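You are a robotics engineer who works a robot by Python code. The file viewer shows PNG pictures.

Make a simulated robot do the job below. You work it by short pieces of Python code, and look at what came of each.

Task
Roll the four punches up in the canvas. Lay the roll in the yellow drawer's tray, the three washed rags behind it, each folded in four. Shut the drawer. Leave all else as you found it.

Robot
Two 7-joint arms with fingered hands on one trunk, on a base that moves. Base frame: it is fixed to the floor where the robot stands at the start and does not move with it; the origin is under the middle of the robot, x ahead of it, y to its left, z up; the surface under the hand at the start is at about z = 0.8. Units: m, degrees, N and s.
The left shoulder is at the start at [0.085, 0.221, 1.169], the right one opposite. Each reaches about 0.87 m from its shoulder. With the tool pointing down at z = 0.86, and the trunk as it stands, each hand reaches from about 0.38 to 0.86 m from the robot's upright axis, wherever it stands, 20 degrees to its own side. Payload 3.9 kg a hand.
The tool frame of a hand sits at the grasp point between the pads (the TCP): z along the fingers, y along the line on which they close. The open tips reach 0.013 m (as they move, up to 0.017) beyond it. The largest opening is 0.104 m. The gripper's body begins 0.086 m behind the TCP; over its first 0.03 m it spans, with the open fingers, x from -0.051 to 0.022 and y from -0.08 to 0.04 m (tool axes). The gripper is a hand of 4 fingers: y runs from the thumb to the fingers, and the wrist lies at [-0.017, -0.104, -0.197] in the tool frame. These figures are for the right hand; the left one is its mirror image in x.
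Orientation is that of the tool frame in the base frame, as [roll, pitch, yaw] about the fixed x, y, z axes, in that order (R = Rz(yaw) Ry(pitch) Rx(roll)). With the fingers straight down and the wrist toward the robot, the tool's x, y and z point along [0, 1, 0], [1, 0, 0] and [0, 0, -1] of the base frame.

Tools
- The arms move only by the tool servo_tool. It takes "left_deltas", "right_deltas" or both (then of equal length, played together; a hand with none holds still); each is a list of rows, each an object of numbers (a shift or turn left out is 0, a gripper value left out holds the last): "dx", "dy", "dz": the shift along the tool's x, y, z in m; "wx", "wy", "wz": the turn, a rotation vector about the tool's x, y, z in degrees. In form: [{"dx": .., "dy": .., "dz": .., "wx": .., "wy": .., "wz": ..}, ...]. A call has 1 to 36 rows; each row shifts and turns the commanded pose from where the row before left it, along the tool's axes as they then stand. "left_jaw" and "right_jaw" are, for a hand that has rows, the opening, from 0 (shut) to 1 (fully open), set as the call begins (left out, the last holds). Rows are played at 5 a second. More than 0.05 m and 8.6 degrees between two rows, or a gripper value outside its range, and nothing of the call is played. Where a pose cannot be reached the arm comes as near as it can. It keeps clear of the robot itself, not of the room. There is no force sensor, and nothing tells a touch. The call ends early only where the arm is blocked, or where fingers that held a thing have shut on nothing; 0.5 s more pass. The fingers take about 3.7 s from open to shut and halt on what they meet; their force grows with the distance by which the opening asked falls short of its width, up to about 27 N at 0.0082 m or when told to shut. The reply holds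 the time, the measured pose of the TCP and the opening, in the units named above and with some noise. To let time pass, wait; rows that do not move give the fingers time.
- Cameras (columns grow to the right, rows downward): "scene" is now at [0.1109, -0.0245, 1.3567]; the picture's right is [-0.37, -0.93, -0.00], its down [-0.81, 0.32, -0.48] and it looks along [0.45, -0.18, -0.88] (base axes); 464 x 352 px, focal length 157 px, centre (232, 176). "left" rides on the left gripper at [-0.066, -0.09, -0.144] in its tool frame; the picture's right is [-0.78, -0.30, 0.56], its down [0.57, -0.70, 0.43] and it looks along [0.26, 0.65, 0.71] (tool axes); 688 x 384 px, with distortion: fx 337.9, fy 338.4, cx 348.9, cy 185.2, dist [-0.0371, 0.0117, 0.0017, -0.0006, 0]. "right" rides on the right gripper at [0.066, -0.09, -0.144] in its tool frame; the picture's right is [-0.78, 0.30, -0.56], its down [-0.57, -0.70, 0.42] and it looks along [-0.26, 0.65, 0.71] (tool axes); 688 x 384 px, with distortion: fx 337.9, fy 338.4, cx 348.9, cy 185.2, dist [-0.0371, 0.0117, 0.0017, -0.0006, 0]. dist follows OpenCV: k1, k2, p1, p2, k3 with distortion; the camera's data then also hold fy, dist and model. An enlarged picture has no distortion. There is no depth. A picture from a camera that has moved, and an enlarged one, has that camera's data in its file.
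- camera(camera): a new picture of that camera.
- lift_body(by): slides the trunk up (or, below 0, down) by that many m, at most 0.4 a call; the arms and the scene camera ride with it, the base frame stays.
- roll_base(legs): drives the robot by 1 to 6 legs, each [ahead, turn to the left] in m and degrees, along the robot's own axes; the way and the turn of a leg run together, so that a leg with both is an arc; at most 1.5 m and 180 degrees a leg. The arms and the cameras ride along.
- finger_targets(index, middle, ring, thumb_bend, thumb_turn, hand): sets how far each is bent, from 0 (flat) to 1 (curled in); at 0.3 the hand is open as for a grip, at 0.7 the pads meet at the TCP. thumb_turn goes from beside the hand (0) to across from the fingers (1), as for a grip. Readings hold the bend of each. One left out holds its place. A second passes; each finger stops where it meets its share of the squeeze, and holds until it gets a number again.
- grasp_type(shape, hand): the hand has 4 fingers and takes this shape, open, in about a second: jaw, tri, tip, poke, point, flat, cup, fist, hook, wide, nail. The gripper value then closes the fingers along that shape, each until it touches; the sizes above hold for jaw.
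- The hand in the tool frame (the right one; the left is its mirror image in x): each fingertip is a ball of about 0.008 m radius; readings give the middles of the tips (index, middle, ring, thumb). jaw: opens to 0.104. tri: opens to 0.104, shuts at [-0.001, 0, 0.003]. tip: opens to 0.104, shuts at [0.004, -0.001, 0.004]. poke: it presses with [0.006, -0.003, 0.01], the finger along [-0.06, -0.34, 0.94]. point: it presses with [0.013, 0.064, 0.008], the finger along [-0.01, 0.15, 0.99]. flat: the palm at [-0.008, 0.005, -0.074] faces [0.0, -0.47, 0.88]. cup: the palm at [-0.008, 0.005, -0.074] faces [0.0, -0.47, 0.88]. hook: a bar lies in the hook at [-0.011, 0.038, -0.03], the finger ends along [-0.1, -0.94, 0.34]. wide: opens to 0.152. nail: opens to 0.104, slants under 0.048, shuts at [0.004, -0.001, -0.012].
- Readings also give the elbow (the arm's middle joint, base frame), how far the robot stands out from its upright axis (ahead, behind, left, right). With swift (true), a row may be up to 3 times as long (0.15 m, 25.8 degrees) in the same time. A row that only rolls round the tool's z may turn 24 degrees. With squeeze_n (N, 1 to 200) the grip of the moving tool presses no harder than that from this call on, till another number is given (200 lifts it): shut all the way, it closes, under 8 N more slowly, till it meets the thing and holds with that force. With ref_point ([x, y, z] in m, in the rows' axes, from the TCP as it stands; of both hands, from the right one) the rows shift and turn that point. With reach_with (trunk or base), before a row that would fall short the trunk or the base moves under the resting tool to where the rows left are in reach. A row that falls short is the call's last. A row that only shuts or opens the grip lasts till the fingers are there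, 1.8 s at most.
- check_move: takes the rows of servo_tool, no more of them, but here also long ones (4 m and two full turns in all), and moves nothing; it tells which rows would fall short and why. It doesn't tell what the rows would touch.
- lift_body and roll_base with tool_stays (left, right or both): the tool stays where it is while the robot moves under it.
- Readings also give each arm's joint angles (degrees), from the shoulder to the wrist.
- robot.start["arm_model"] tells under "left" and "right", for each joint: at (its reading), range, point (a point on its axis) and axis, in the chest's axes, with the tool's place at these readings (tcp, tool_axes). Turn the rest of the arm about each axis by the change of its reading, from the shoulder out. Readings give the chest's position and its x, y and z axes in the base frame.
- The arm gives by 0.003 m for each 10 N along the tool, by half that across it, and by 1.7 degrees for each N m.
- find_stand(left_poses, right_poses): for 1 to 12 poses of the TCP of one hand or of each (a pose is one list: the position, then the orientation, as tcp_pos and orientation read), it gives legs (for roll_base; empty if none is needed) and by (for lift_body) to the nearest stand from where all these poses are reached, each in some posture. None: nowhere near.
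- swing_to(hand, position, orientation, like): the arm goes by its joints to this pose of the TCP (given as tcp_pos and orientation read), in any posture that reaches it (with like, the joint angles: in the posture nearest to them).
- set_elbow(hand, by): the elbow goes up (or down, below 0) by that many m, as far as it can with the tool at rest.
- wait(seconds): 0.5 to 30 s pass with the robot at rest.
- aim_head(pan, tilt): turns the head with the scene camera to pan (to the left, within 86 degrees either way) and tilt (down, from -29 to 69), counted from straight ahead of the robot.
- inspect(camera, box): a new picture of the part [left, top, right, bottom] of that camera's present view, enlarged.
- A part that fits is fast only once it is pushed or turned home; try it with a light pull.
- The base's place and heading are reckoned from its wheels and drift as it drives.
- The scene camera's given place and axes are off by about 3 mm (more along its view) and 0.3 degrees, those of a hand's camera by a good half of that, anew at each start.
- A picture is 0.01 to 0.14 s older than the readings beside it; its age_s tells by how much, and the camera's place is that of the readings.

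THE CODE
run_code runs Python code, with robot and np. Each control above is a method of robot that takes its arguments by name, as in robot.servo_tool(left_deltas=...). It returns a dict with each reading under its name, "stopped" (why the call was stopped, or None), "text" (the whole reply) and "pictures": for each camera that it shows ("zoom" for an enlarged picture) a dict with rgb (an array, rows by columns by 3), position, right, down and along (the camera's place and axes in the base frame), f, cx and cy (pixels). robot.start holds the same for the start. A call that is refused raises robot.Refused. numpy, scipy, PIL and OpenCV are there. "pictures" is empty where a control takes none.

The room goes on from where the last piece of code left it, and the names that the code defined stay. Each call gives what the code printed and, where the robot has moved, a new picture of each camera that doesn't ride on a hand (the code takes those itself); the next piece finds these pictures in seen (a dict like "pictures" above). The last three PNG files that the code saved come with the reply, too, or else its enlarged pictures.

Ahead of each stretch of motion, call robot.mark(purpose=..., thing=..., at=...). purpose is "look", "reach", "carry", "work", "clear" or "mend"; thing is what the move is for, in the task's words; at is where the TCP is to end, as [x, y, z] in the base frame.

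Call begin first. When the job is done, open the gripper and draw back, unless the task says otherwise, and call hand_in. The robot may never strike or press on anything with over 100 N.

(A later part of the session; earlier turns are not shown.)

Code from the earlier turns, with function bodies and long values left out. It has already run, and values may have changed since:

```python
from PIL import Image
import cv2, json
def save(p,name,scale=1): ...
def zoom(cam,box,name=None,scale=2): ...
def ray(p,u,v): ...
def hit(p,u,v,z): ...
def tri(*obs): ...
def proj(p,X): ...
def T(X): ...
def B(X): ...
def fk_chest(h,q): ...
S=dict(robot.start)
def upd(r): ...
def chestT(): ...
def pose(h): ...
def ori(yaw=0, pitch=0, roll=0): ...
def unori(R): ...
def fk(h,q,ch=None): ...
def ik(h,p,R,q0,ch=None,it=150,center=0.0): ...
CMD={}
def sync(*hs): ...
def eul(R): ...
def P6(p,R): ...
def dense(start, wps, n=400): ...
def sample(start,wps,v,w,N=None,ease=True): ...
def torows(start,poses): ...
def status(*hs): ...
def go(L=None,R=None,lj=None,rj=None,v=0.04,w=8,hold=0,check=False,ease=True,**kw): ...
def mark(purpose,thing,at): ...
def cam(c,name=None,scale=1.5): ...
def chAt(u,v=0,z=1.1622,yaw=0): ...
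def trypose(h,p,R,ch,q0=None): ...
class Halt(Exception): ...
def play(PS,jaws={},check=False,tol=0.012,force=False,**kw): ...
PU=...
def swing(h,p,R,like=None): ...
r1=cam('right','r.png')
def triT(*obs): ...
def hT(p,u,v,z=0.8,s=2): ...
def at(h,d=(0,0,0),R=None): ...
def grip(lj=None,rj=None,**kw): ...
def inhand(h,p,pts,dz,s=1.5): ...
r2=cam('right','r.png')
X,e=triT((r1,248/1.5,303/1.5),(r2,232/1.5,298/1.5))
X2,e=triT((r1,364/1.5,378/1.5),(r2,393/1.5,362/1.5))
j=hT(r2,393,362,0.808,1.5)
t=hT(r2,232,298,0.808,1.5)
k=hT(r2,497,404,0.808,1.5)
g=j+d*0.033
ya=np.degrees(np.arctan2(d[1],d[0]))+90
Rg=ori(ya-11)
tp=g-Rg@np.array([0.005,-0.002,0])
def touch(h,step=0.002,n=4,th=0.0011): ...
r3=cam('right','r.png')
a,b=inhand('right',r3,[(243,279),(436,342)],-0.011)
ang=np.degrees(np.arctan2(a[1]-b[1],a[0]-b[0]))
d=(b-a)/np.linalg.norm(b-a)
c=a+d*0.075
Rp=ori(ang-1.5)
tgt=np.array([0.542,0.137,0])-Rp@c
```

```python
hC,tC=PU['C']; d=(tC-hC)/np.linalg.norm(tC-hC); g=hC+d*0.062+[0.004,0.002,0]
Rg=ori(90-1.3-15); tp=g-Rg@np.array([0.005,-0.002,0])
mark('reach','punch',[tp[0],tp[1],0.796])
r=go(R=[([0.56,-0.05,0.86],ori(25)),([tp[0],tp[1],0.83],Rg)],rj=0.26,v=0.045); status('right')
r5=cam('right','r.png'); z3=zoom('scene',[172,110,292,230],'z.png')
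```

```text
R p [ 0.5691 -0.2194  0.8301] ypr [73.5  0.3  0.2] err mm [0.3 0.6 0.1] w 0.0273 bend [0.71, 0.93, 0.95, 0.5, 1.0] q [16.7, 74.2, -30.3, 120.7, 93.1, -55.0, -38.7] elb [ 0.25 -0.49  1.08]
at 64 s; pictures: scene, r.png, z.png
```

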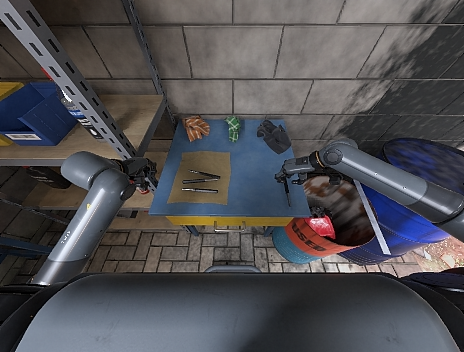

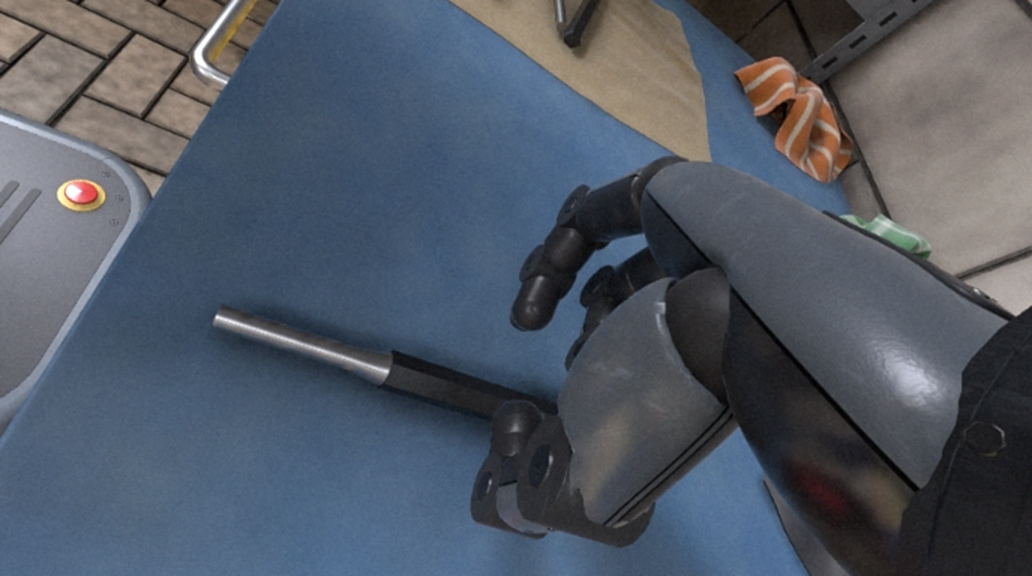

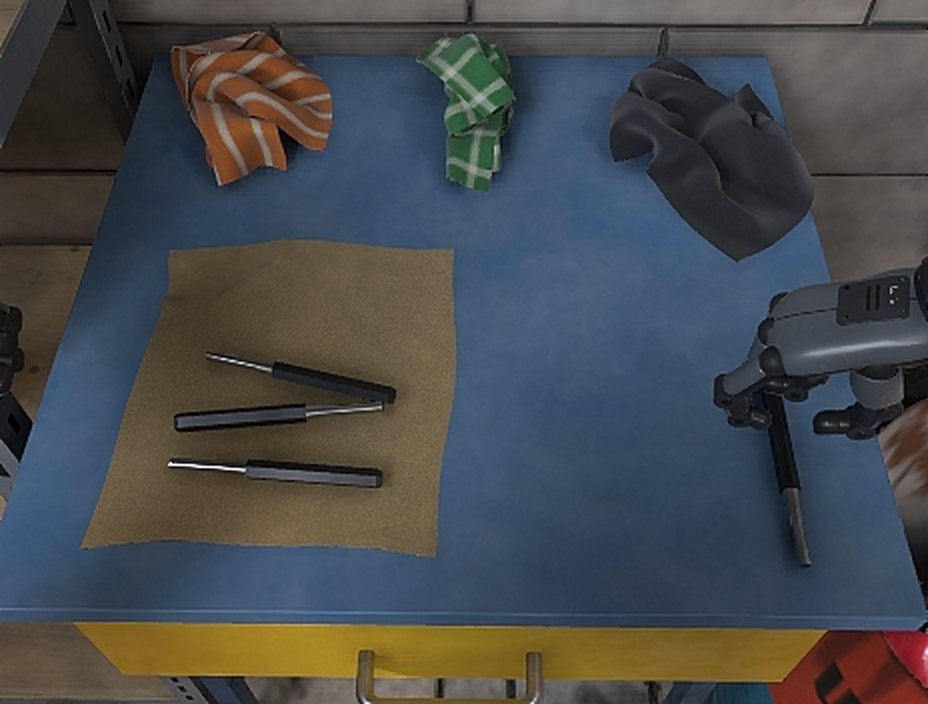

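```python
j=hT(r5,387,368,0.808,1.5); t=hT(r5,218,318,0.808,1.5); k=hT(r5,497,404,0.808,1.5); print(j,t,k)
d=(k-t)/np.linalg.norm(k-t); g=j+d*0.031; ya=np.degrees(np.arctan2(d[1],d[0]))+90; print(g,ya)
Rg=ori(ya-15); tp=g-Rg@np.array([0.005,-0.002,0])
r=go(R=[([tp[0],tp[1],0.815],Rg),([tp[0],tp[1],0.795],Rg)],v=0.012); touch('right',0.0015)
r=grip(rj=0,squeeze_n=6); status('right'); print(S['right_fingertips'])
mark('carry','punch',[0.512,0.12,0.803])
r=go(R=at('right',(0,0,0.018)),v=0.008); status('right')
r6=cam('right','r.png')
```

```text
[ 0.5295 -0.2191  0.808 ] [ 0.4746 -0.2189  0.808 ] [ 0.5748 -0.2208  0.808 ]
[ 0.5605 -0.2197  0.808 ] 88.94525704732779
right touch z 0.7968 cmd 0.795
R p [ 0.5658 -0.2186  0.7963] ypr [73.9  0.1  0.3] err mm [-0.   0.6  1.3] w 0.0108 bend [0.75, 0.96, 0.98, 0.5, 1.0] q [15.7, 71.2, -33.4, 118.1, 89.9, -53.4, -40.9] elb [ 0.25 -0.49  1.07]
[[0.0081, 0.0106, -0.013], [-0.011, -0.0031, -0.0506], [-0.0295, -0.007, -0.0577], [-0.0002, -0.016, -0.014]]
R p [ 0.5656 -0.2178  0.8127] ypr [74.   0.1  0.3] err mm [-0.2  1.3 -0.3] w 0.0084 bend [0.75, 1.0, 1.0, 0.5, 1.0] q [16.0, 72.7, -31.8, 119.9, 91.2, -54.3, -39.7] elb [ 0.25 -0.49  1.07]
at 68 s; pictures: scene, r.png
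```

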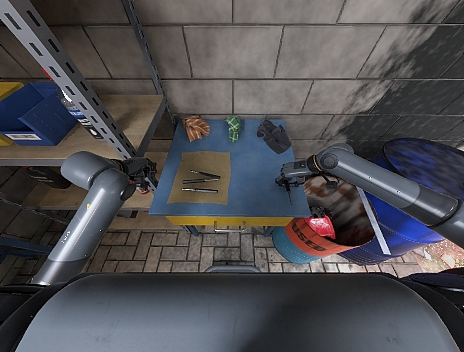

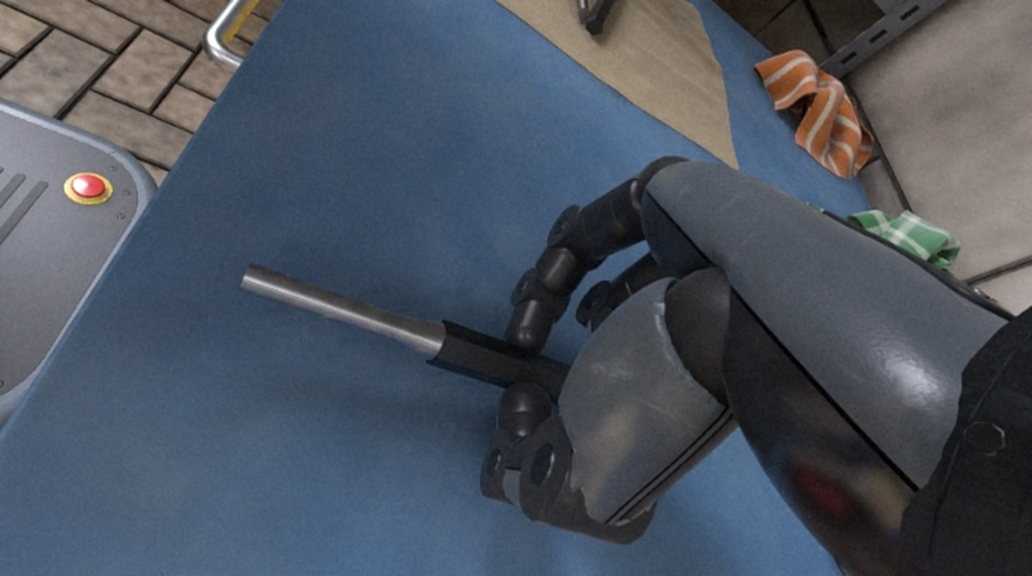

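```python
a,b=inhand('right',r6,[(246,277),(436,342)],-0.011); print(a,b,np.linalg.norm(a-b))
ang=np.degrees(np.arctan2(a[1]-b[1],a[0]-b[0])); d=(b-a)/np.linalg.norm(b-a); c=a+d*0.075; print(ang,c)
Rp=ori(ang-1.5); tgt=np.array([0.507,0.139,0])-Rp@c; tgt[2]=0.7998; print(tgt)
r=go(R=[([0.55,-0.12,0.832],ori(40)),(tgt+[0.004,-0.03,0.026],ori(ang+3)),(tgt+[0,0,0.012],Rp)],v=0.035,w=8)
r=go(R=(tgt,Rp),v=0.01); status('right')
r=grip(rj=0.2); status('right')
mark('clear','punch',[0.56,0.13,0.86])
r=go(R=[at('right',(0,0,0.025)),([0.56,0.135,0.865],ori(0,-10))],v=0.03)
r=upd(robot.grasp_type(shape='jaw',hand='right')); status('right'); print(S['right_fingertips'])
r7=cam('right','r.png')
```

```text
[ 0.0874 -0.0258 -0.0106] [ 0.0344 -0.011  -0.0108] 0.0549567013801633
-15.617672874000265 [ 0.0151 -0.0056 -0.0109]
[0.5079 0.1229 0.7998]
R p [0.5089 0.1236 0.8003] ypr [-16.9  -0.1   0. ] err mm [1.  0.8 0.5] w 0.0078 bend [0.75, 1.0, 1.0, 0.5, 1.0] q [25.2, -1.0, -69.9, 97.2, -14.8, -106.8, 88.8] elb [ 0.3  -0.18  0.9 ]
R p [0.508  0.1239 0.8008] ypr [-16.9  -0.1   0. ] err mm [0.1 1.  1. ] w 0.0221 bend [0.72, 0.93, 0.95, 0.5, 1.0] q [25.2, -1.1, -70.0, 97.3, -14.8, -106.9, 88.8] elb [ 0.3  -0.18  0.9 ]
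R p [0.5608 0.1352 0.8657] ypr [  0.1 -10.    0.2] err mm [0.8 0.2 0.7] w 0.0961 bend [0.3, 0.33, 0.36, 0.35, 0.98] q [42.2, 3.6, -59.8, 99.9, 13.2, -104.6, 74.5] elb [ 0.38 -0.19  0.95]
[[0.0115, 0.059, 0.003], [-0.0109, 0.0567, 0.0052], [-0.0343, 0.0521, 0.0027], [-0.0002, -0.0592, 0.0016]]
at 76 s; pictures: scene, r.png
```

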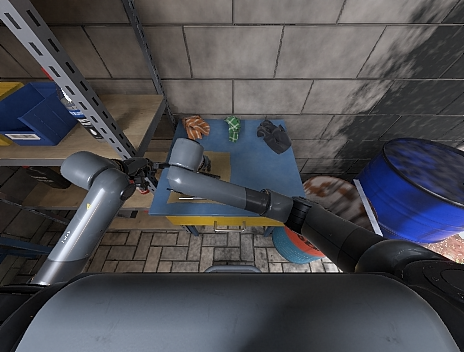

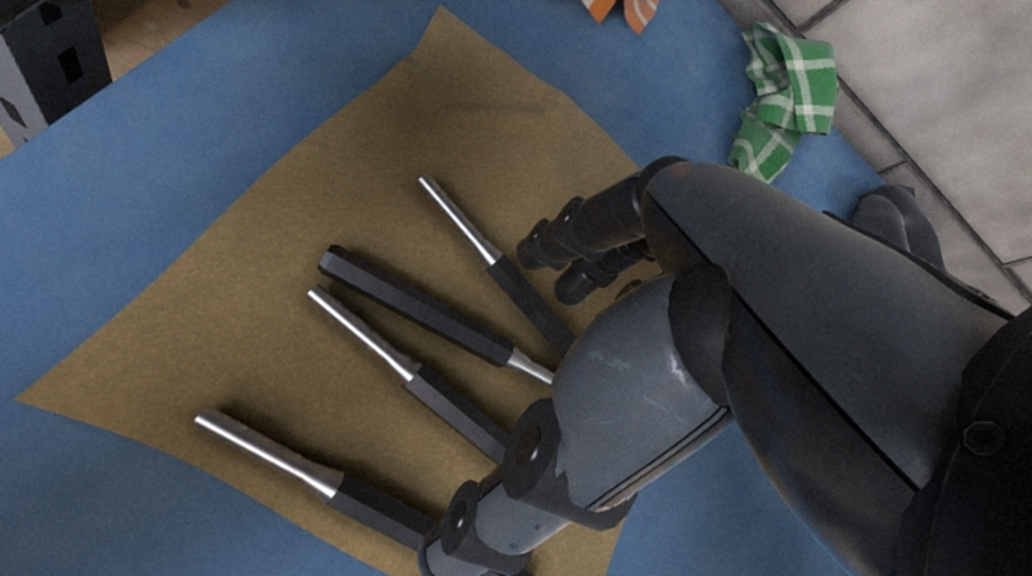

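```python
for nm,pts in dict(D=[(423,180),(494,263),(565,345)],A=[(325,259),(509,357),(553,379)],B=[(313,292),(412,375),(503,450)],C=[(199,419),(337,487),(428,532)]).items():
    print(nm,[hT(r7,u,v,0.810,1.5) for u,v in pts])
print('NL',hT(r7,16,400,0.803,1.5),'edge',hT(r7,190,463,0.803,1.5),hT(r7,355,560,0.803,1.5),'FL',hT(r7,441,5,0.803,1.5))
```

```text
D [array([0.6431, 0.2018, 0.81  ]), array([0.6287, 0.15  , 0.81  ]), array([0.6141, 0.096 , 0.81  ])]
A [array([0.5808, 0.2149, 0.81  ]), array([0.591, 0.121, 0.81 ]), array([0.5945, 0.0949, 0.81  ])]
B [array([0.566 , 0.2106, 0.81  ]), array([0.5589, 0.1575, 0.81  ]), array([0.552 , 0.1043, 0.81  ])]
C [array([0.5059, 0.2152, 0.81  ]), array([0.5077, 0.1609, 0.81  ]), array([0.5088, 0.12  , 0.81  ])]
NL [0.4863 0.2633 0.803 ] edge [0.4928 0.209  0.803 ] [0.489  0.1393 0.803 ] FL [0.7571 0.2542 0.803 ]
at 76 s; pictures: none, as the robot has not moved
```

```python
def tipAt(p,R,off): return (np.array(p,float)-R@np.array(off,float),R)
FT=[0,0.06,0.004]
mark('work','punches',[0.566,0.14,0.819])
Ra=ori(0,-10)
r=go(R=[tipAt([0.654,0.14,0.835],Ra,FT),tipAt([0.654,0.14,0.8150],Ra,FT)],rj=1,v=0.02); status('right')
r=go(R=[tipAt([0.615,0.14,0.8150],Ra,FT),tipAt([0.604,0.14,0.8150],ori(0,-6),FT),tipAt([0.603,0.14,0.8150],ori(0,1),FT)],v=0.01,w=3); status('right')
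r8=cam('right','r.png')
```

```text
R p [0.5965 0.141  0.8301] ypr [ 0.1 -9.9  0.2] err mm [0.9 1.  0.7] w 0.1037 bend [0.3, 0.3, 0.3, 0.29, 0.98] q [53.4, 10.3, -68.8, 92.7, 26.1, -92.6, 83.2] elb [ 0.42 -0.21  1.  ]
R p [0.5432 0.1403 0.8194] ypr [0.  1.  0.2] err mm [0.3 0.3 1.4] w 0.104 bend [0.3, 0.3, 0.3, 0.29, 0.98] q [52.1, 13.6, -81.2, 103.9, 14.0, -95.5, 96.6] elb [ 0.41 -0.23  0.99]
at 80 s; pictures: scene, r.png
```

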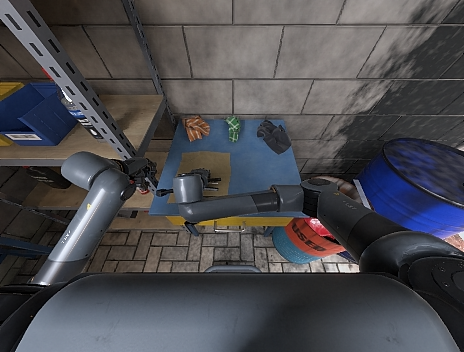

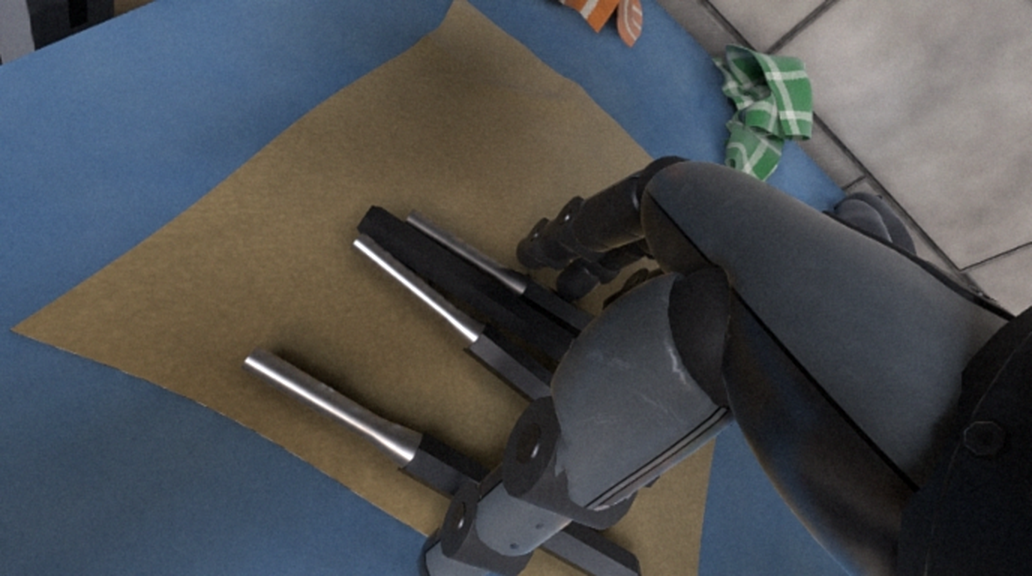

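```python
p0=CMD['right'][0].copy()
PS={'right':[(p0+[0.0255*(i+1)/9,0,-0.0008*min(1,(i+1)/3)],CMD['right'][1]) for i in range(9)]}
r=play(PS,{'right':0.5},squeeze_n=4); status('right'); print(S['right_fingertips'])
r9=cam('right','r.png'); z3=zoom('scene',[172,140,252,210],'z.png')
```

```text
R p [0.5685 0.1407 0.8177] ypr [-0.1  0.7  0.3] err mm [0.1 0.7 0.5] w 0.068 bend [0.46, 0.39, 0.35, 0.45, 0.99] q [53.1, 13.5, -79.4, 100.1, 15.3, -92.4, 94.3] elb [ 0.42 -0.22  1.  ]
[[0.0102, 0.038, 0.0043], [-0.011, 0.0483, 0.0034], [-0.0339, 0.0534, 0.0006], [0.0002, -0.0383, 0.0026]]
at 83 s; pictures: scene, r.png, z.png
```

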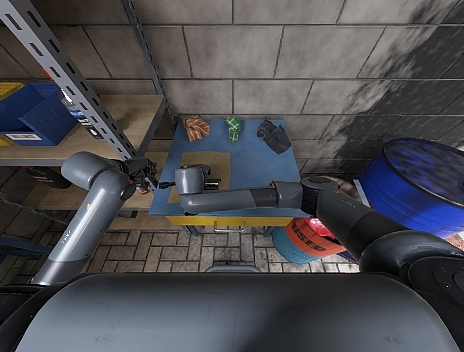

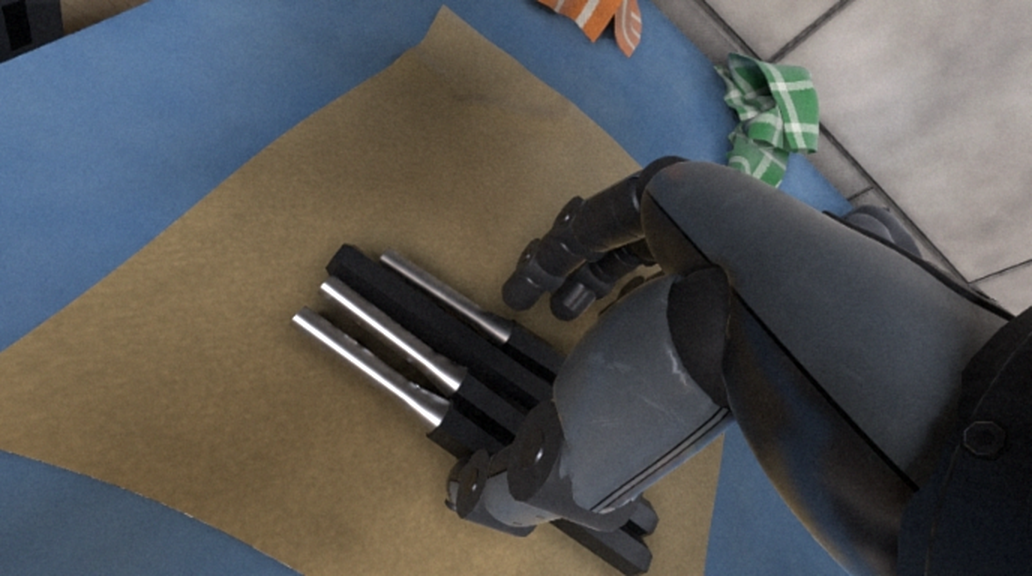

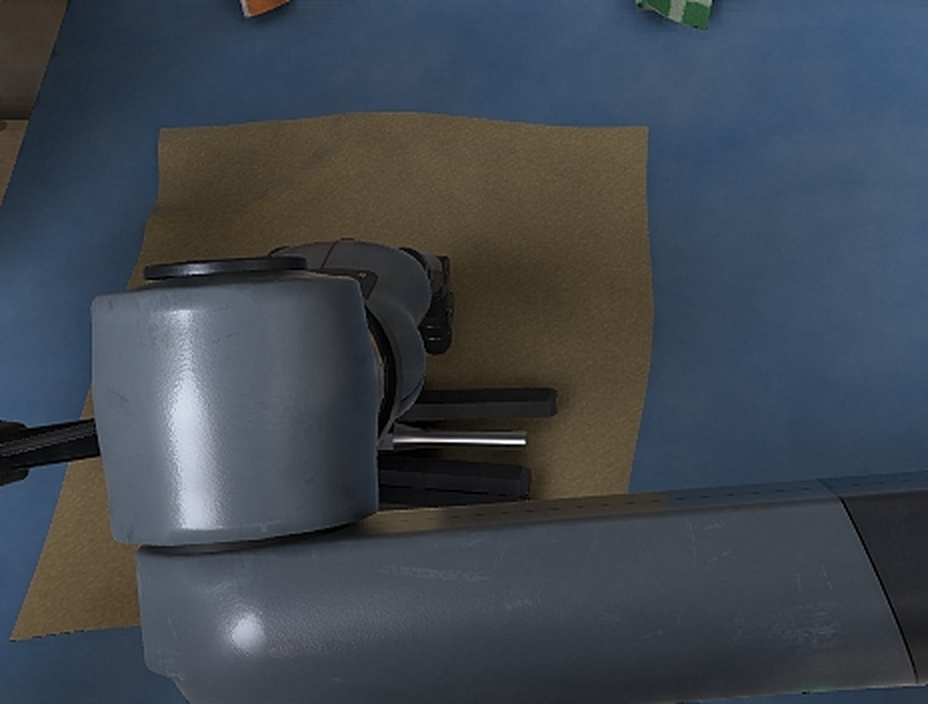

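```python
for nm,pts in dict(D=[(385,259),(510,331)],A=[(335,258)],B=[(325,289),(460,380)],C=[(298,320),(438,412)]).items():
    print(nm,[hT(r9,u,v,0.812,1.5) for u,v in pts])
mark('work','canvas',[0.568,0.025,0.814])
r=go(R=at('right',(0,0,-0.002)),rj=0.62,squeeze_n=10); status('right')
touch('right',0.0015,th=0.0025); status('right'); print(S['right_fingertips'])
r10=cam('right','r.png')
```

```text
D [array([0.5837, 0.2017, 0.812 ]), array([0.5889, 0.1482, 0.812 ])]
A [array([0.5727, 0.2151, 0.812 ])]
B [array([0.5611, 0.2116, 0.812 ]), array([0.5599, 0.1585, 0.812 ])]
C [array([0.5476, 0.2124, 0.812 ]), array([0.546 , 0.1609, 0.812 ])]
R p [0.5686 0.1408 0.8156] ypr [-0.1  0.8  0.2] err mm [0.2 0.8 0.4] w 0.0637 bend [0.47, 0.42, 0.35, 0.47, 1.0] q [53.0, 13.4, -79.6, 99.9, 15.1, -92.3, 94.4] elb [ 0.42 -0.22  1.  ]
right touch z 0.8136 cmd 0.8106522463943886
R p [0.5692 0.1406 0.8136] ypr [-0.1  0.8  0.3] err mm [0.8 0.6 2.9] w 0.0629 bend [0.45, 0.45, 0.45, 0.47, 0.99] q [52.8, 13.4, -79.7, 99.6, 14.9, -91.8, 94.4] elb [ 0.42 -0.22  1.  ]
[[0.0095, 0.0396, 0.0038], [-0.0113, 0.0407, 0.0044], [-0.0329, 0.0404, -0.0003], [-0.0002, -0.0404, 0.0018]]
at 86 s; pictures: scene, r.png
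```

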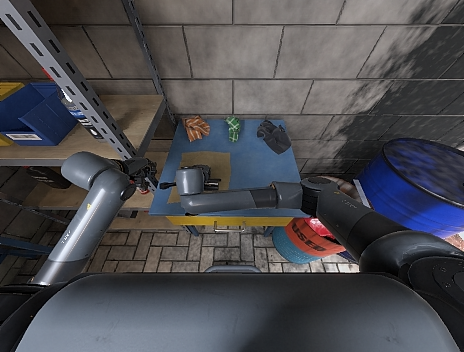

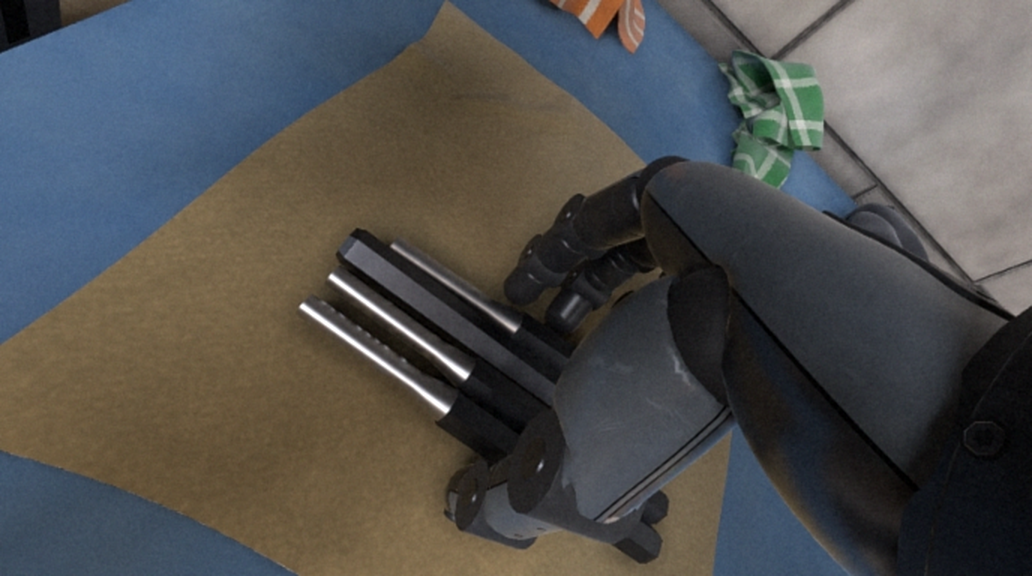

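```python
r=go(R=at('right',(0,-0.04,0.0005)),v=0.012); status('right')
r11=cam('right','r.png')
```

```text
R p [0.5685 0.1029 0.8148] ypr [0.  0.8 0.6] err mm [0.  2.9 3.6] w 0.0556 bend [0.48, 0.49, 0.51, 0.47, 0.99] q [50.8, 20.8, -79.4, 106.9, 14.4, -91.4, 94.1] elb [ 0.41 -0.26  0.99]
at 87 s; pictures: scene, r.png
```

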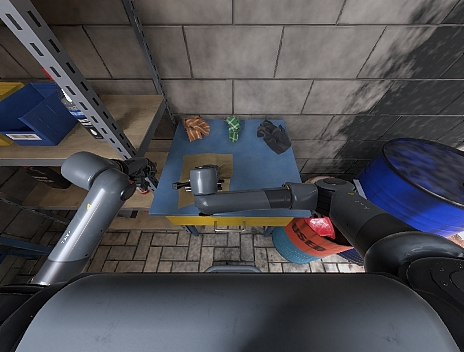

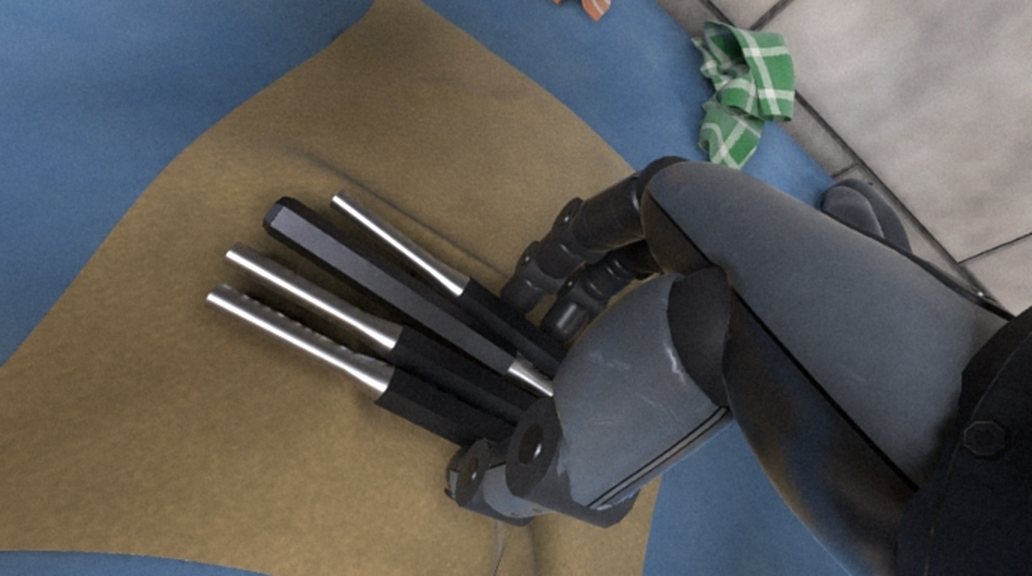

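```python
for nm,pts in dict(D=[(338,199),(462,287)],A=[(272,215)],B=[(231,255),(395,339)],C=[(210,296),(383,382)]).items():
    print(nm,[hT(r11,u,v,0.810,1.5) for u,v in pts])
for nm,pts in dict(D=[(394,247),(517,323)],A=[(348,247)],B=[(333,279),(468,374)],C=[(305,305),(447,405)]).items():
    print('before',nm,[hT(r10,u,v,0.810,1.5) for u,v in pts])
z3=zoom('scene',[162,140,252,220],'z.png'); zz=zoom('right',[100,100,460,384],'z2.png',1.5)
```

```text
D [array([0.593 , 0.1886, 0.81  ]), array([0.5924, 0.135 , 0.81  ])]
A [array([0.5726, 0.2003, 0.81  ])]
B [array([0.5534, 0.2006, 0.81  ]), array([0.5593, 0.1468, 0.81  ])]
C [array([0.5396, 0.197 , 0.81  ]), array([0.5446, 0.1433, 0.81  ])]
before D [array([0.5891, 0.2017, 0.81  ]), array([0.5928, 0.1478, 0.81  ])]
before A [array([0.5782, 0.214 , 0.81  ])]
before B [array([0.565 , 0.2116, 0.81  ]), array([0.5627, 0.1576, 0.81  ])]
before C [array([0.5523, 0.2134, 0.81  ]), array([0.5491, 0.1599, 0.81  ])]
at 87 s; pictures: z.png, z2.png
```

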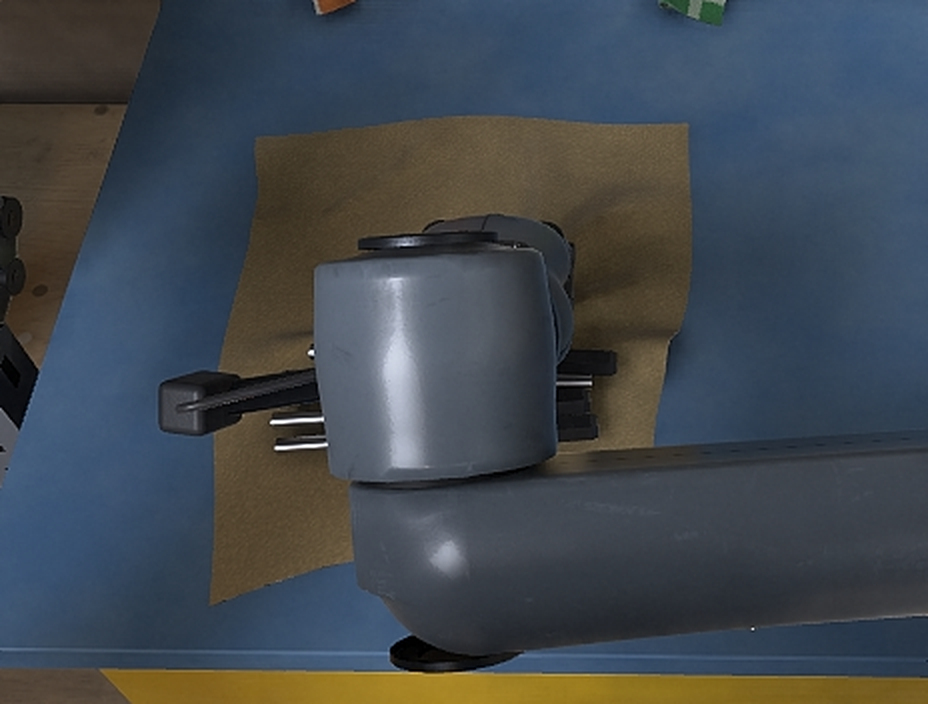

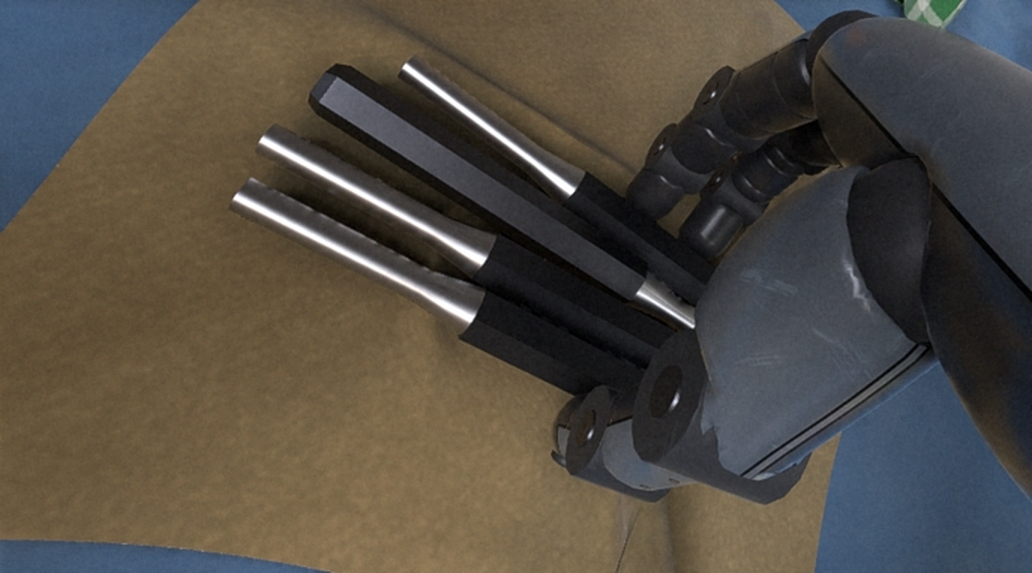

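```python
from PIL import ImageDraw
def ortho(p,u0,u1,v0,v1,z=0.802,res=0.0005,grid=0.05,name=None):
    us=np.arange(u1,u0,-res); vs=np.arange(v1,v0,-res)
    U,V=np.meshgrid(us,vs,indexing='ij')
    uv=proj(p,B(np.stack([U,V,np.full_like(U,z)],-1))).astype(np.float32)
    im=cv2.remap(np.asarray(p['rgb']).astype(np.uint8),uv[...,0]-0.5,uv[...,1]-0.5,cv2.INTER_CUBIC)
    I=Image.fromarray(im); D=ImageDraw.Draw(I,'RGBA')
    if grid:
        for u in np.arange(np.ceil(u0/grid)*grid,u1,grid):
            y=(u1-u)/res; D.line([(0,y),(I.width,y)],fill=(255,255,255,50)); D.text((2,y-11),'%.2f'%u,fill=(255,255,0,255))
        for v in np.arange(np.ceil(v0/grid)*grid,v1,grid):
            x=(v1-v)/res; D.line([(x,0),(x,I.height)],fill=(255,255,255,50)); D.text((x+2,2),'%.2f'%v,fill=(255,255,0,255))
    if name: I.save(name)
    return I
def hcat(ims,name):
    W=sum(i.width for i in ims); H=max(i.height for i in ims); O=Image.new('RGB',(W,H)); x=0
    for i in ims: O.paste(i,(x,0)); x+=i.width
    O.save(name)
hcat([ortho(p,0.43,0.80,-0.05,0.30,res=0.0007) for p in (r10,r11,z3)],'o.png')
```

```text
at 87 s; pictures: o.png
```

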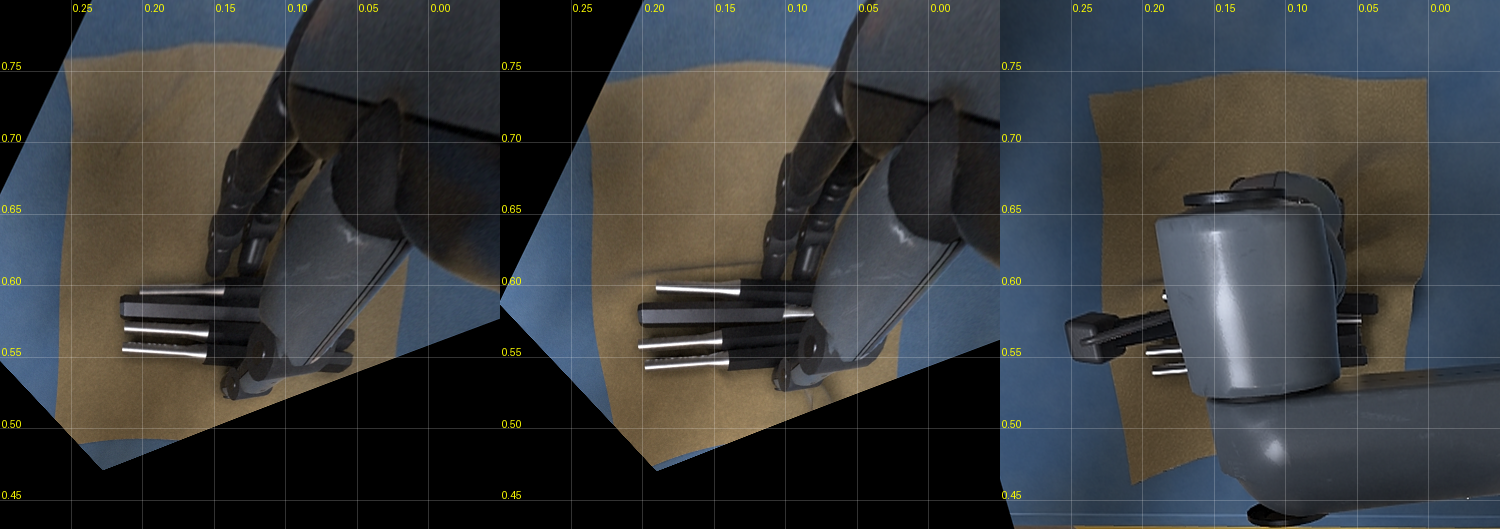

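```python
mark('mend','canvas',[0.568,0.028,0.814])
r=go(R=[([0.5685,0.10,0.835],ori(0,1)),([0.568,0.04,0.84],ori(0,1)),([0.568,0.028,0.825],ori(0,1))],rj=0.7,v=0.02); status('right')
r12=cam('right','r.png'); z3=zoom('scene',[162,140,252,220],'z.png')
hcat([ortho(p,0.43,0.80,-0.05,0.30,res=0.0007) for p in (r12,z3)],'o.png')
```

```text
R p [0.5677 0.0284 0.8253] ypr [-0.1  0.9  0.2] err mm [-0.3  0.4  0.3] w 0.0767 bend [0.42, 0.42, 0.42, 0.39, 0.99] q [46.8, 34.7, -77.3, 119.2, 13.8, -90.2, 91.8] elb [ 0.4  -0.33  1.  ]
at 89 s; pictures: scene, r.png, z.png, o.png
```

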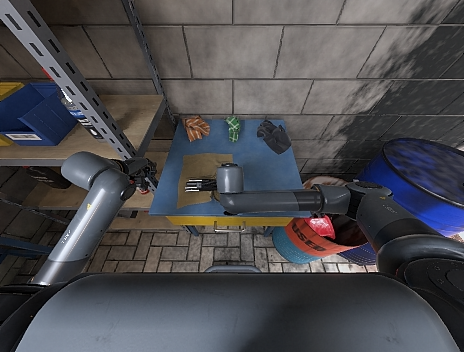

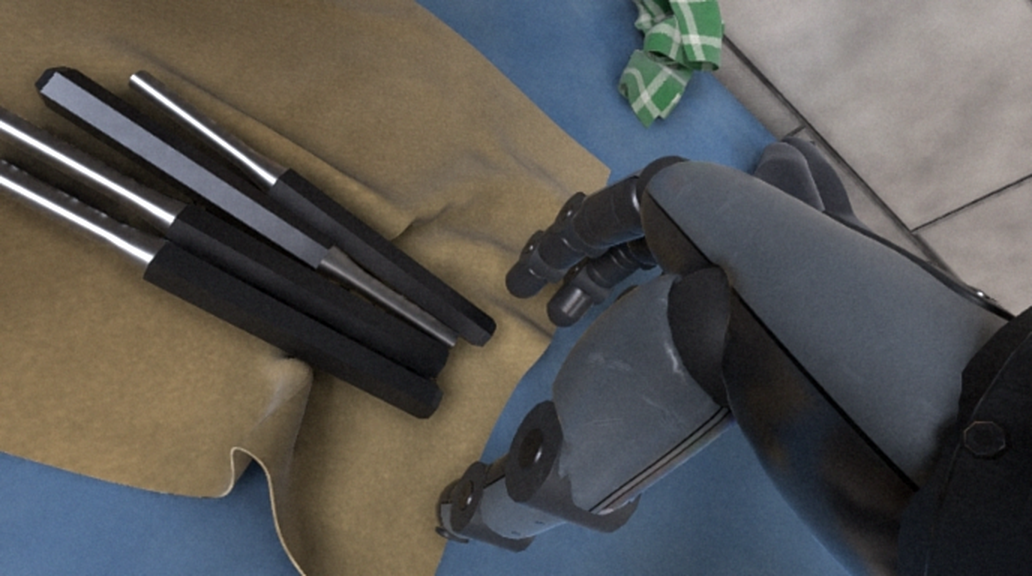

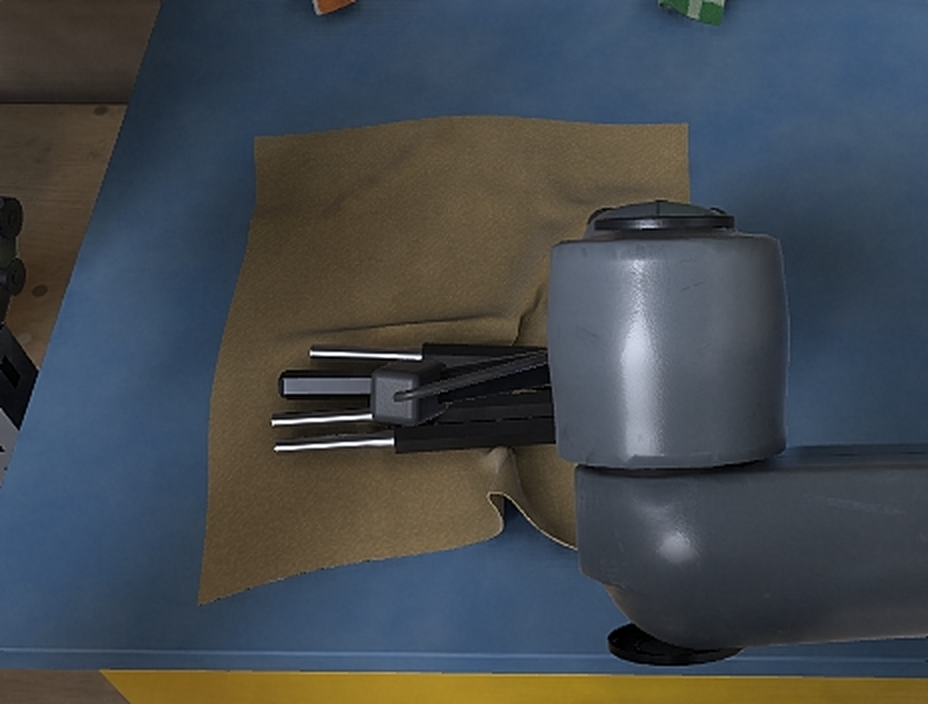

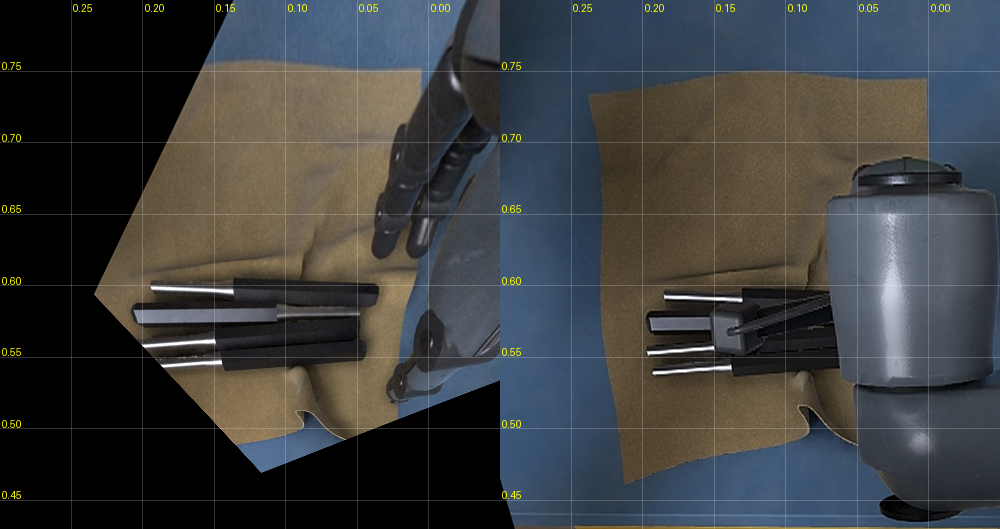

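```python
r=go(R=[([0.568,0.035,0.812],ori(0,1.3))],v=0.01); status('right')
touch('right',0.001,th=0.0015)
r=go(R=at('right',(0,-0.055,0.0)),v=0.012); status('right')
r13=cam('right','r.png'); z3=zoom('scene',[162,140,252,220],'z.png')
```

```text
R p [0.568  0.0359 0.8143] ypr [0.  1.2 0.3] err mm [0.  0.9 2.3] w 0.0767 bend [0.42, 0.42, 0.43, 0.39, 0.99] q [46.5, 33.0, -78.5, 116.9, 12.3, -89.2, 92.3] elb [ 0.4  -0.32  1.  ]
right touch z 0.8143 cmd 0.812
time_s: 92.4
left_tcp_pos: [0.6061, 0.0665, 0.8997]
left_orientation: [179.9, 0.0, 66.9]
left_width: 0.0219
left_shape: nail
left_bend: [0.72, 0.93, 0.95, 0.5, 1.0]
left_fingertips: [[-0.0095, 0.0169, -0.0119], [0.0111, -0.0038, -0.0459], [0.0304, -0.0067, -0.0541], [0.0, -0.0196, -0.013]]
left_joint angles: [-14.5, 41.7, -0.2, 143.9, 27.2, -83.9, 29.4]
left_elbow: [0.279, 0.3319, 0.947]
right_tcp_pos: [0.5157, -0.2409, 0.8142]
right_orientation: [178.8, -0.4, 66.7]
right_width: 0.077
right_shape: jaw
right_bend: [0.42, 0.42, 0.42, 0.4, 1.0]
right_fingertips: [[0.0107, 0.0438, 0.0046], [-0.0104, 0.0443, 0.0042], [-0.0328, 0.0435, 0.0004], [-0.0021, -0.0504, 0.0022]]
right_joint angles: [43.6, 43.5, -77.0, 123.7, 12.2, -85.4, 91.1]
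right_elbow: [0.198, -0.493, 1.0131]
right joints allow a turn about the tool's z of: [40.0, -80.0]
trunk travel left (down, up): [-0.614, 0.326]
robot x, y, heading: [0.0929, -0.0387, -23.1]
stands out: [0.54, 0.24, 0.49, 0.44]
chest position: [0.0909, -0.0389, 1.1613]
chest axes: [[0.9203, -0.3911, -0.0001], [0.3911, 0.9203, 0.0], [0.0001, 0.0, 1.0]]
head pan, tilt: [0.1, 55.0]
stopped in row 6 (right hand): the held thing left the tool; the commanded pose is now the measured one
L p [0.5306 0.3004 0.8997] ypr [0.2 0.1 0. ] err mm [ 0.6  0.4 -0.3] w 0.0219 bend [0.72, 0.93, 0.95, 0.5, 1.0] q [-14.5, 41.7, -0.2, 143.9, 27.2, -83.9, 29.4] elb [0.13 0.42 0.95]
R p [ 0.5689 -0.0178  0.8142] ypr [-0.1  1.2  0.4] err mm [0.9 2.2 2.2] w 0.077 bend [0.42, 0.42, 0.42, 0.4, 1.0] q [43.6, 43.5, -77.0, 123.7, 12.2, -85.4, 91.1] elb [ 0.38 -0.37  1.01]
Traceback (most recent call last):
  File "code44", line 4, in <module>
    r=go(R=at('right',(0,-0.055,0.0)),v=0.012); status('right')
  File "code7", line 59, in go
    return play(PS,{'left':lj,'right':rj},check,**kw)
  File "code10", line 17, in play
    print(r['text']); status(); sync(*PS.keys()); raise Halt(str(r['stopped']))
                                                  ^^^^^^^^^^^^^^^^^^^^^^^^^^^^^
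Halt: stopped in row 6 (right hand): the held thing left the tool; the commanded pose is now the measured one
at 92 s; pictures: scene
```

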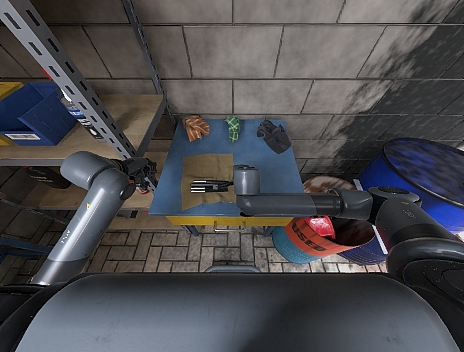

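```python
r13=cam('right','r.png'); z3=zoom('scene',[162,140,252,220],'z.png')
hcat([ortho(p,0.43,0.80,-0.08,0.27,res=0.0007) for p in (r13,z3)],'o.png')
```

```text
at 92 s; pictures: r.png, z.png, o.png
```

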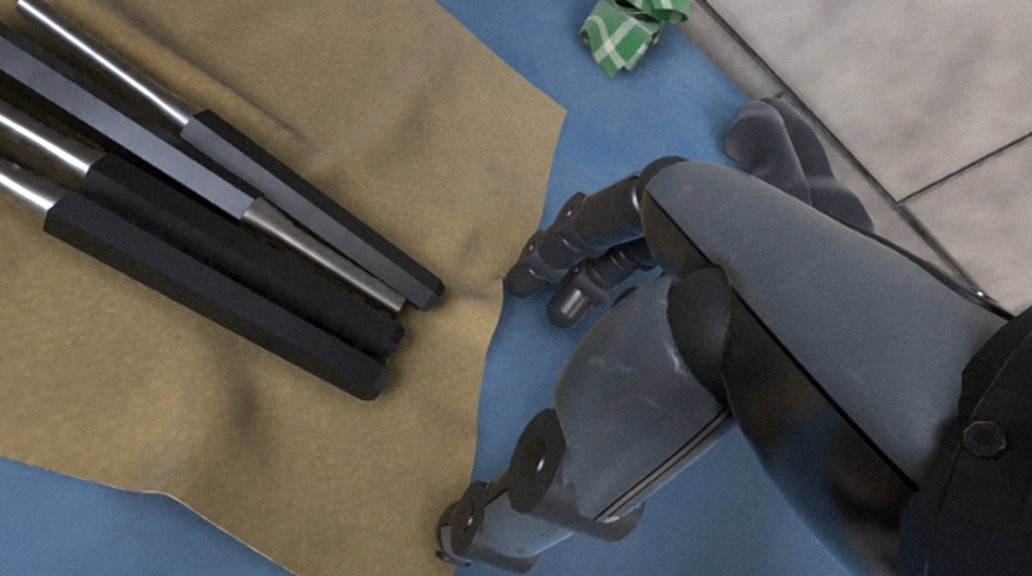

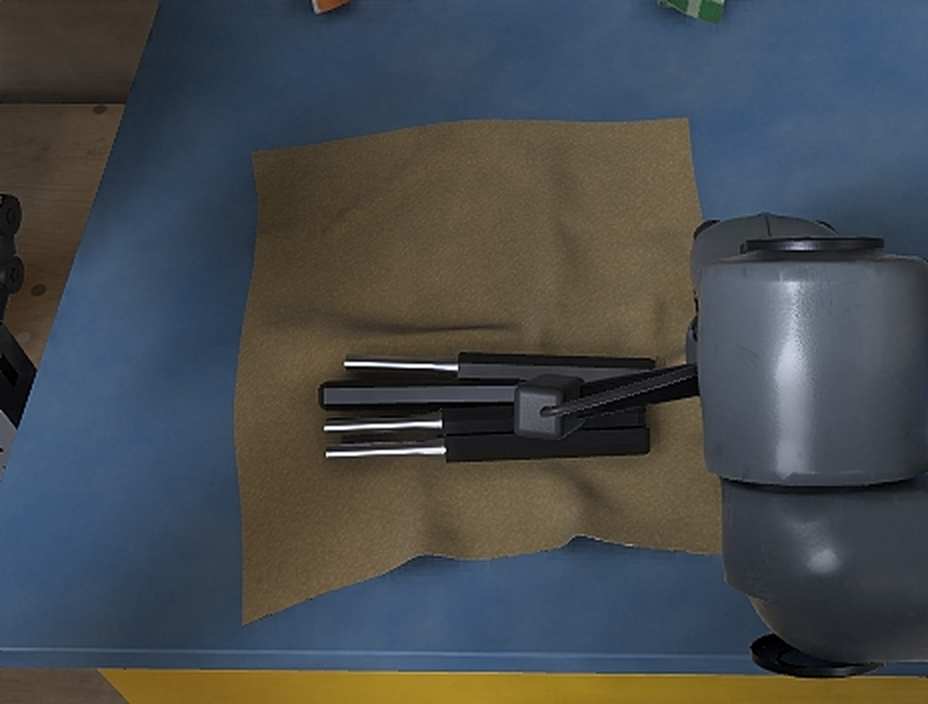

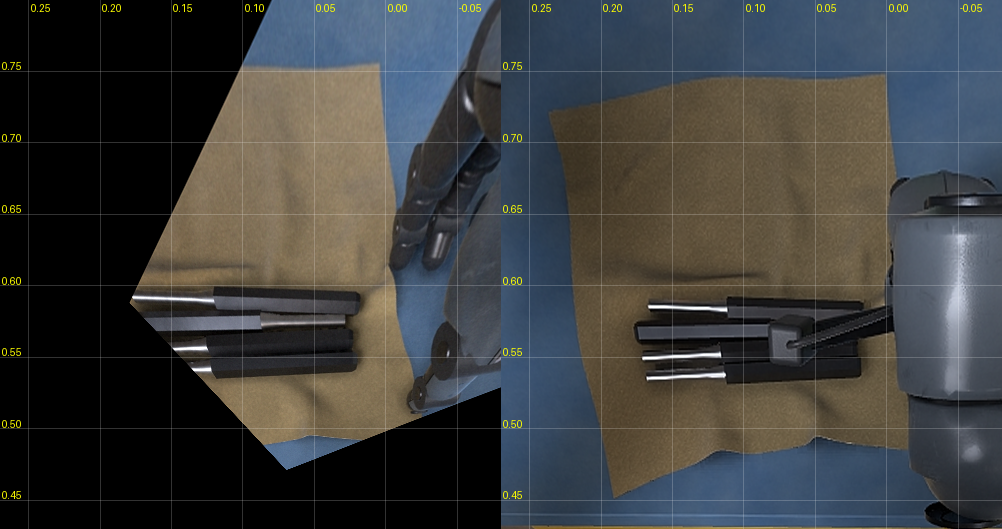

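```python
mark('reach','canvas',[0.485,0.175,0.85])
Lh=([0.485,0.175,0.86],ori(-8)); Rh=([0.512,-0.005,0.855],ori(15))
r=go(L=[([0.51,0.24,0.875],ori(-4)),Lh],R=[at('right',(0,0,0.02)),Rh],rj=0.25,v=0.03,check=True)
for dz in (0,0.08):
    ch=(chestT()[0]+[0,0,dz],chestT()[1])
    trypose('left',[0.48,0.175,0.818],ori(-8),ch); trypose('right',[0.512,-0.005,0.814],ori(15),ch)
    trypose('left',[0.70,0.21,0.818],ori(0),ch); trypose('right',[0.73,0.02,0.814],ori(15),ch)
    trypose('left',[0.46,0.19,0.83],ori(-8),ch); trypose('right',[0.46,0.0,0.83],ori(15),ch)
```

```text
6 rows: ["left hand would fall short: row 5, 6 (row 5: the arm would meet the robot's body; short by 0.017 m and 1.0 degrees; another posture of the arm reaches the last pose; with reach_with the robot looks for a place from which the rows are in reach)", 'left fingertips at the last pose, as now bent (base frame): [[0.526, -0.047, 0.872], [0.518, -0.019, 0.906], [0.525, -0.001, 0.914], [0.499, -0.02, 0.872]]']
l [0.48  0.175 0.818] [-8. -0.  0.] err [0.015 1.919] q [-19.  38. -31. 142.  -0. -75.  36.] elb [0.09 0.39 0.93] wr [0.38 0.21 1.  ]
r [ 0.512 -0.005  0.814] [15. -0.  0.] err [0. 0.] q [  5.  21. -54. 127.  -9. -86.  44.] elb [ 0.22 -0.3   0.89] wr [ 0.42 -0.05  1.01]
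l [0.7   0.21  0.818] [ 0. -0.  0.] err [0. 0.] q [ 22.  43. -35. 107.  22. -70.  46.] elb [0.3  0.4  0.97] wr [0.6  0.23 1.01]
r [0.73  0.02  0.814] [15. -0.  0.] err [0. 0.] q [ 46.  24. -58.  88.  23. -67.  52.] elb [ 0.4  -0.29  0.99] wr [ 0.63 -0.02  1.01]
l [0.46 0.19 0.83] [-8. -0.  0.] err [0.045 5.883] q [-29.  21. -25. 142.  -4. -77.  18.] elb [0.04 0.31 0.91] wr [0.37 0.22 0.99]
r [0.46 0.   0.83] [15. -0.  0.] err [0. 0.] q [ -5.  16. -57. 133. -20. -89.  38.] elb [ 0.16 -0.28  0.88] wr [ 0.36 -0.04  1.03]
l [0.48  0.175 0.818] [-8. -0.  0.] err [0. 0.] q [-16.  48. -40. 132.  -5. -60.  51.] elb [0.11 0.43 1.04] wr [0.38 0.21 1.01]
r [ 0.512 -0.005  0.814] [15. -0.  0.] err [0. 0.] q [  3.  24. -57. 117. -12. -72.  49.] elb [ 0.2  -0.32  0.97] wr [ 0.42 -0.05  1.01]
l [0.7   0.21  0.818] [ 0. -0.  0.] err [0. 0.] q [ 17.  36. -36.  97.  14. -61.  44.] elb [0.28 0.37 1.02] wr [0.6  0.23 1.01]
r [0.73  0.02  0.814] [15. -0.  0.] err [0. 0.] q [ 40.  18. -58.  77.  16. -58.  51.] elb [ 0.38 -0.26  1.04] wr [ 0.63 -0.02  1.01]
l [0.46 0.19 0.83] [-8. -0.  0.] err [0. 0.] q [-21.  54. -38. 137.  -6. -58.  53.] elb [0.09 0.44 1.06] wr [0.36 0.22 1.03]
r [0.46 0.   0.83] [15. -0.  0.] err [0. 0.] q [ -6.  23. -60. 123. -20. -75.  48.] elb [ 0.15 -0.31  0.97] wr [ 0.36 -0.04  1.03]
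at 92 s; pictures: scene
```

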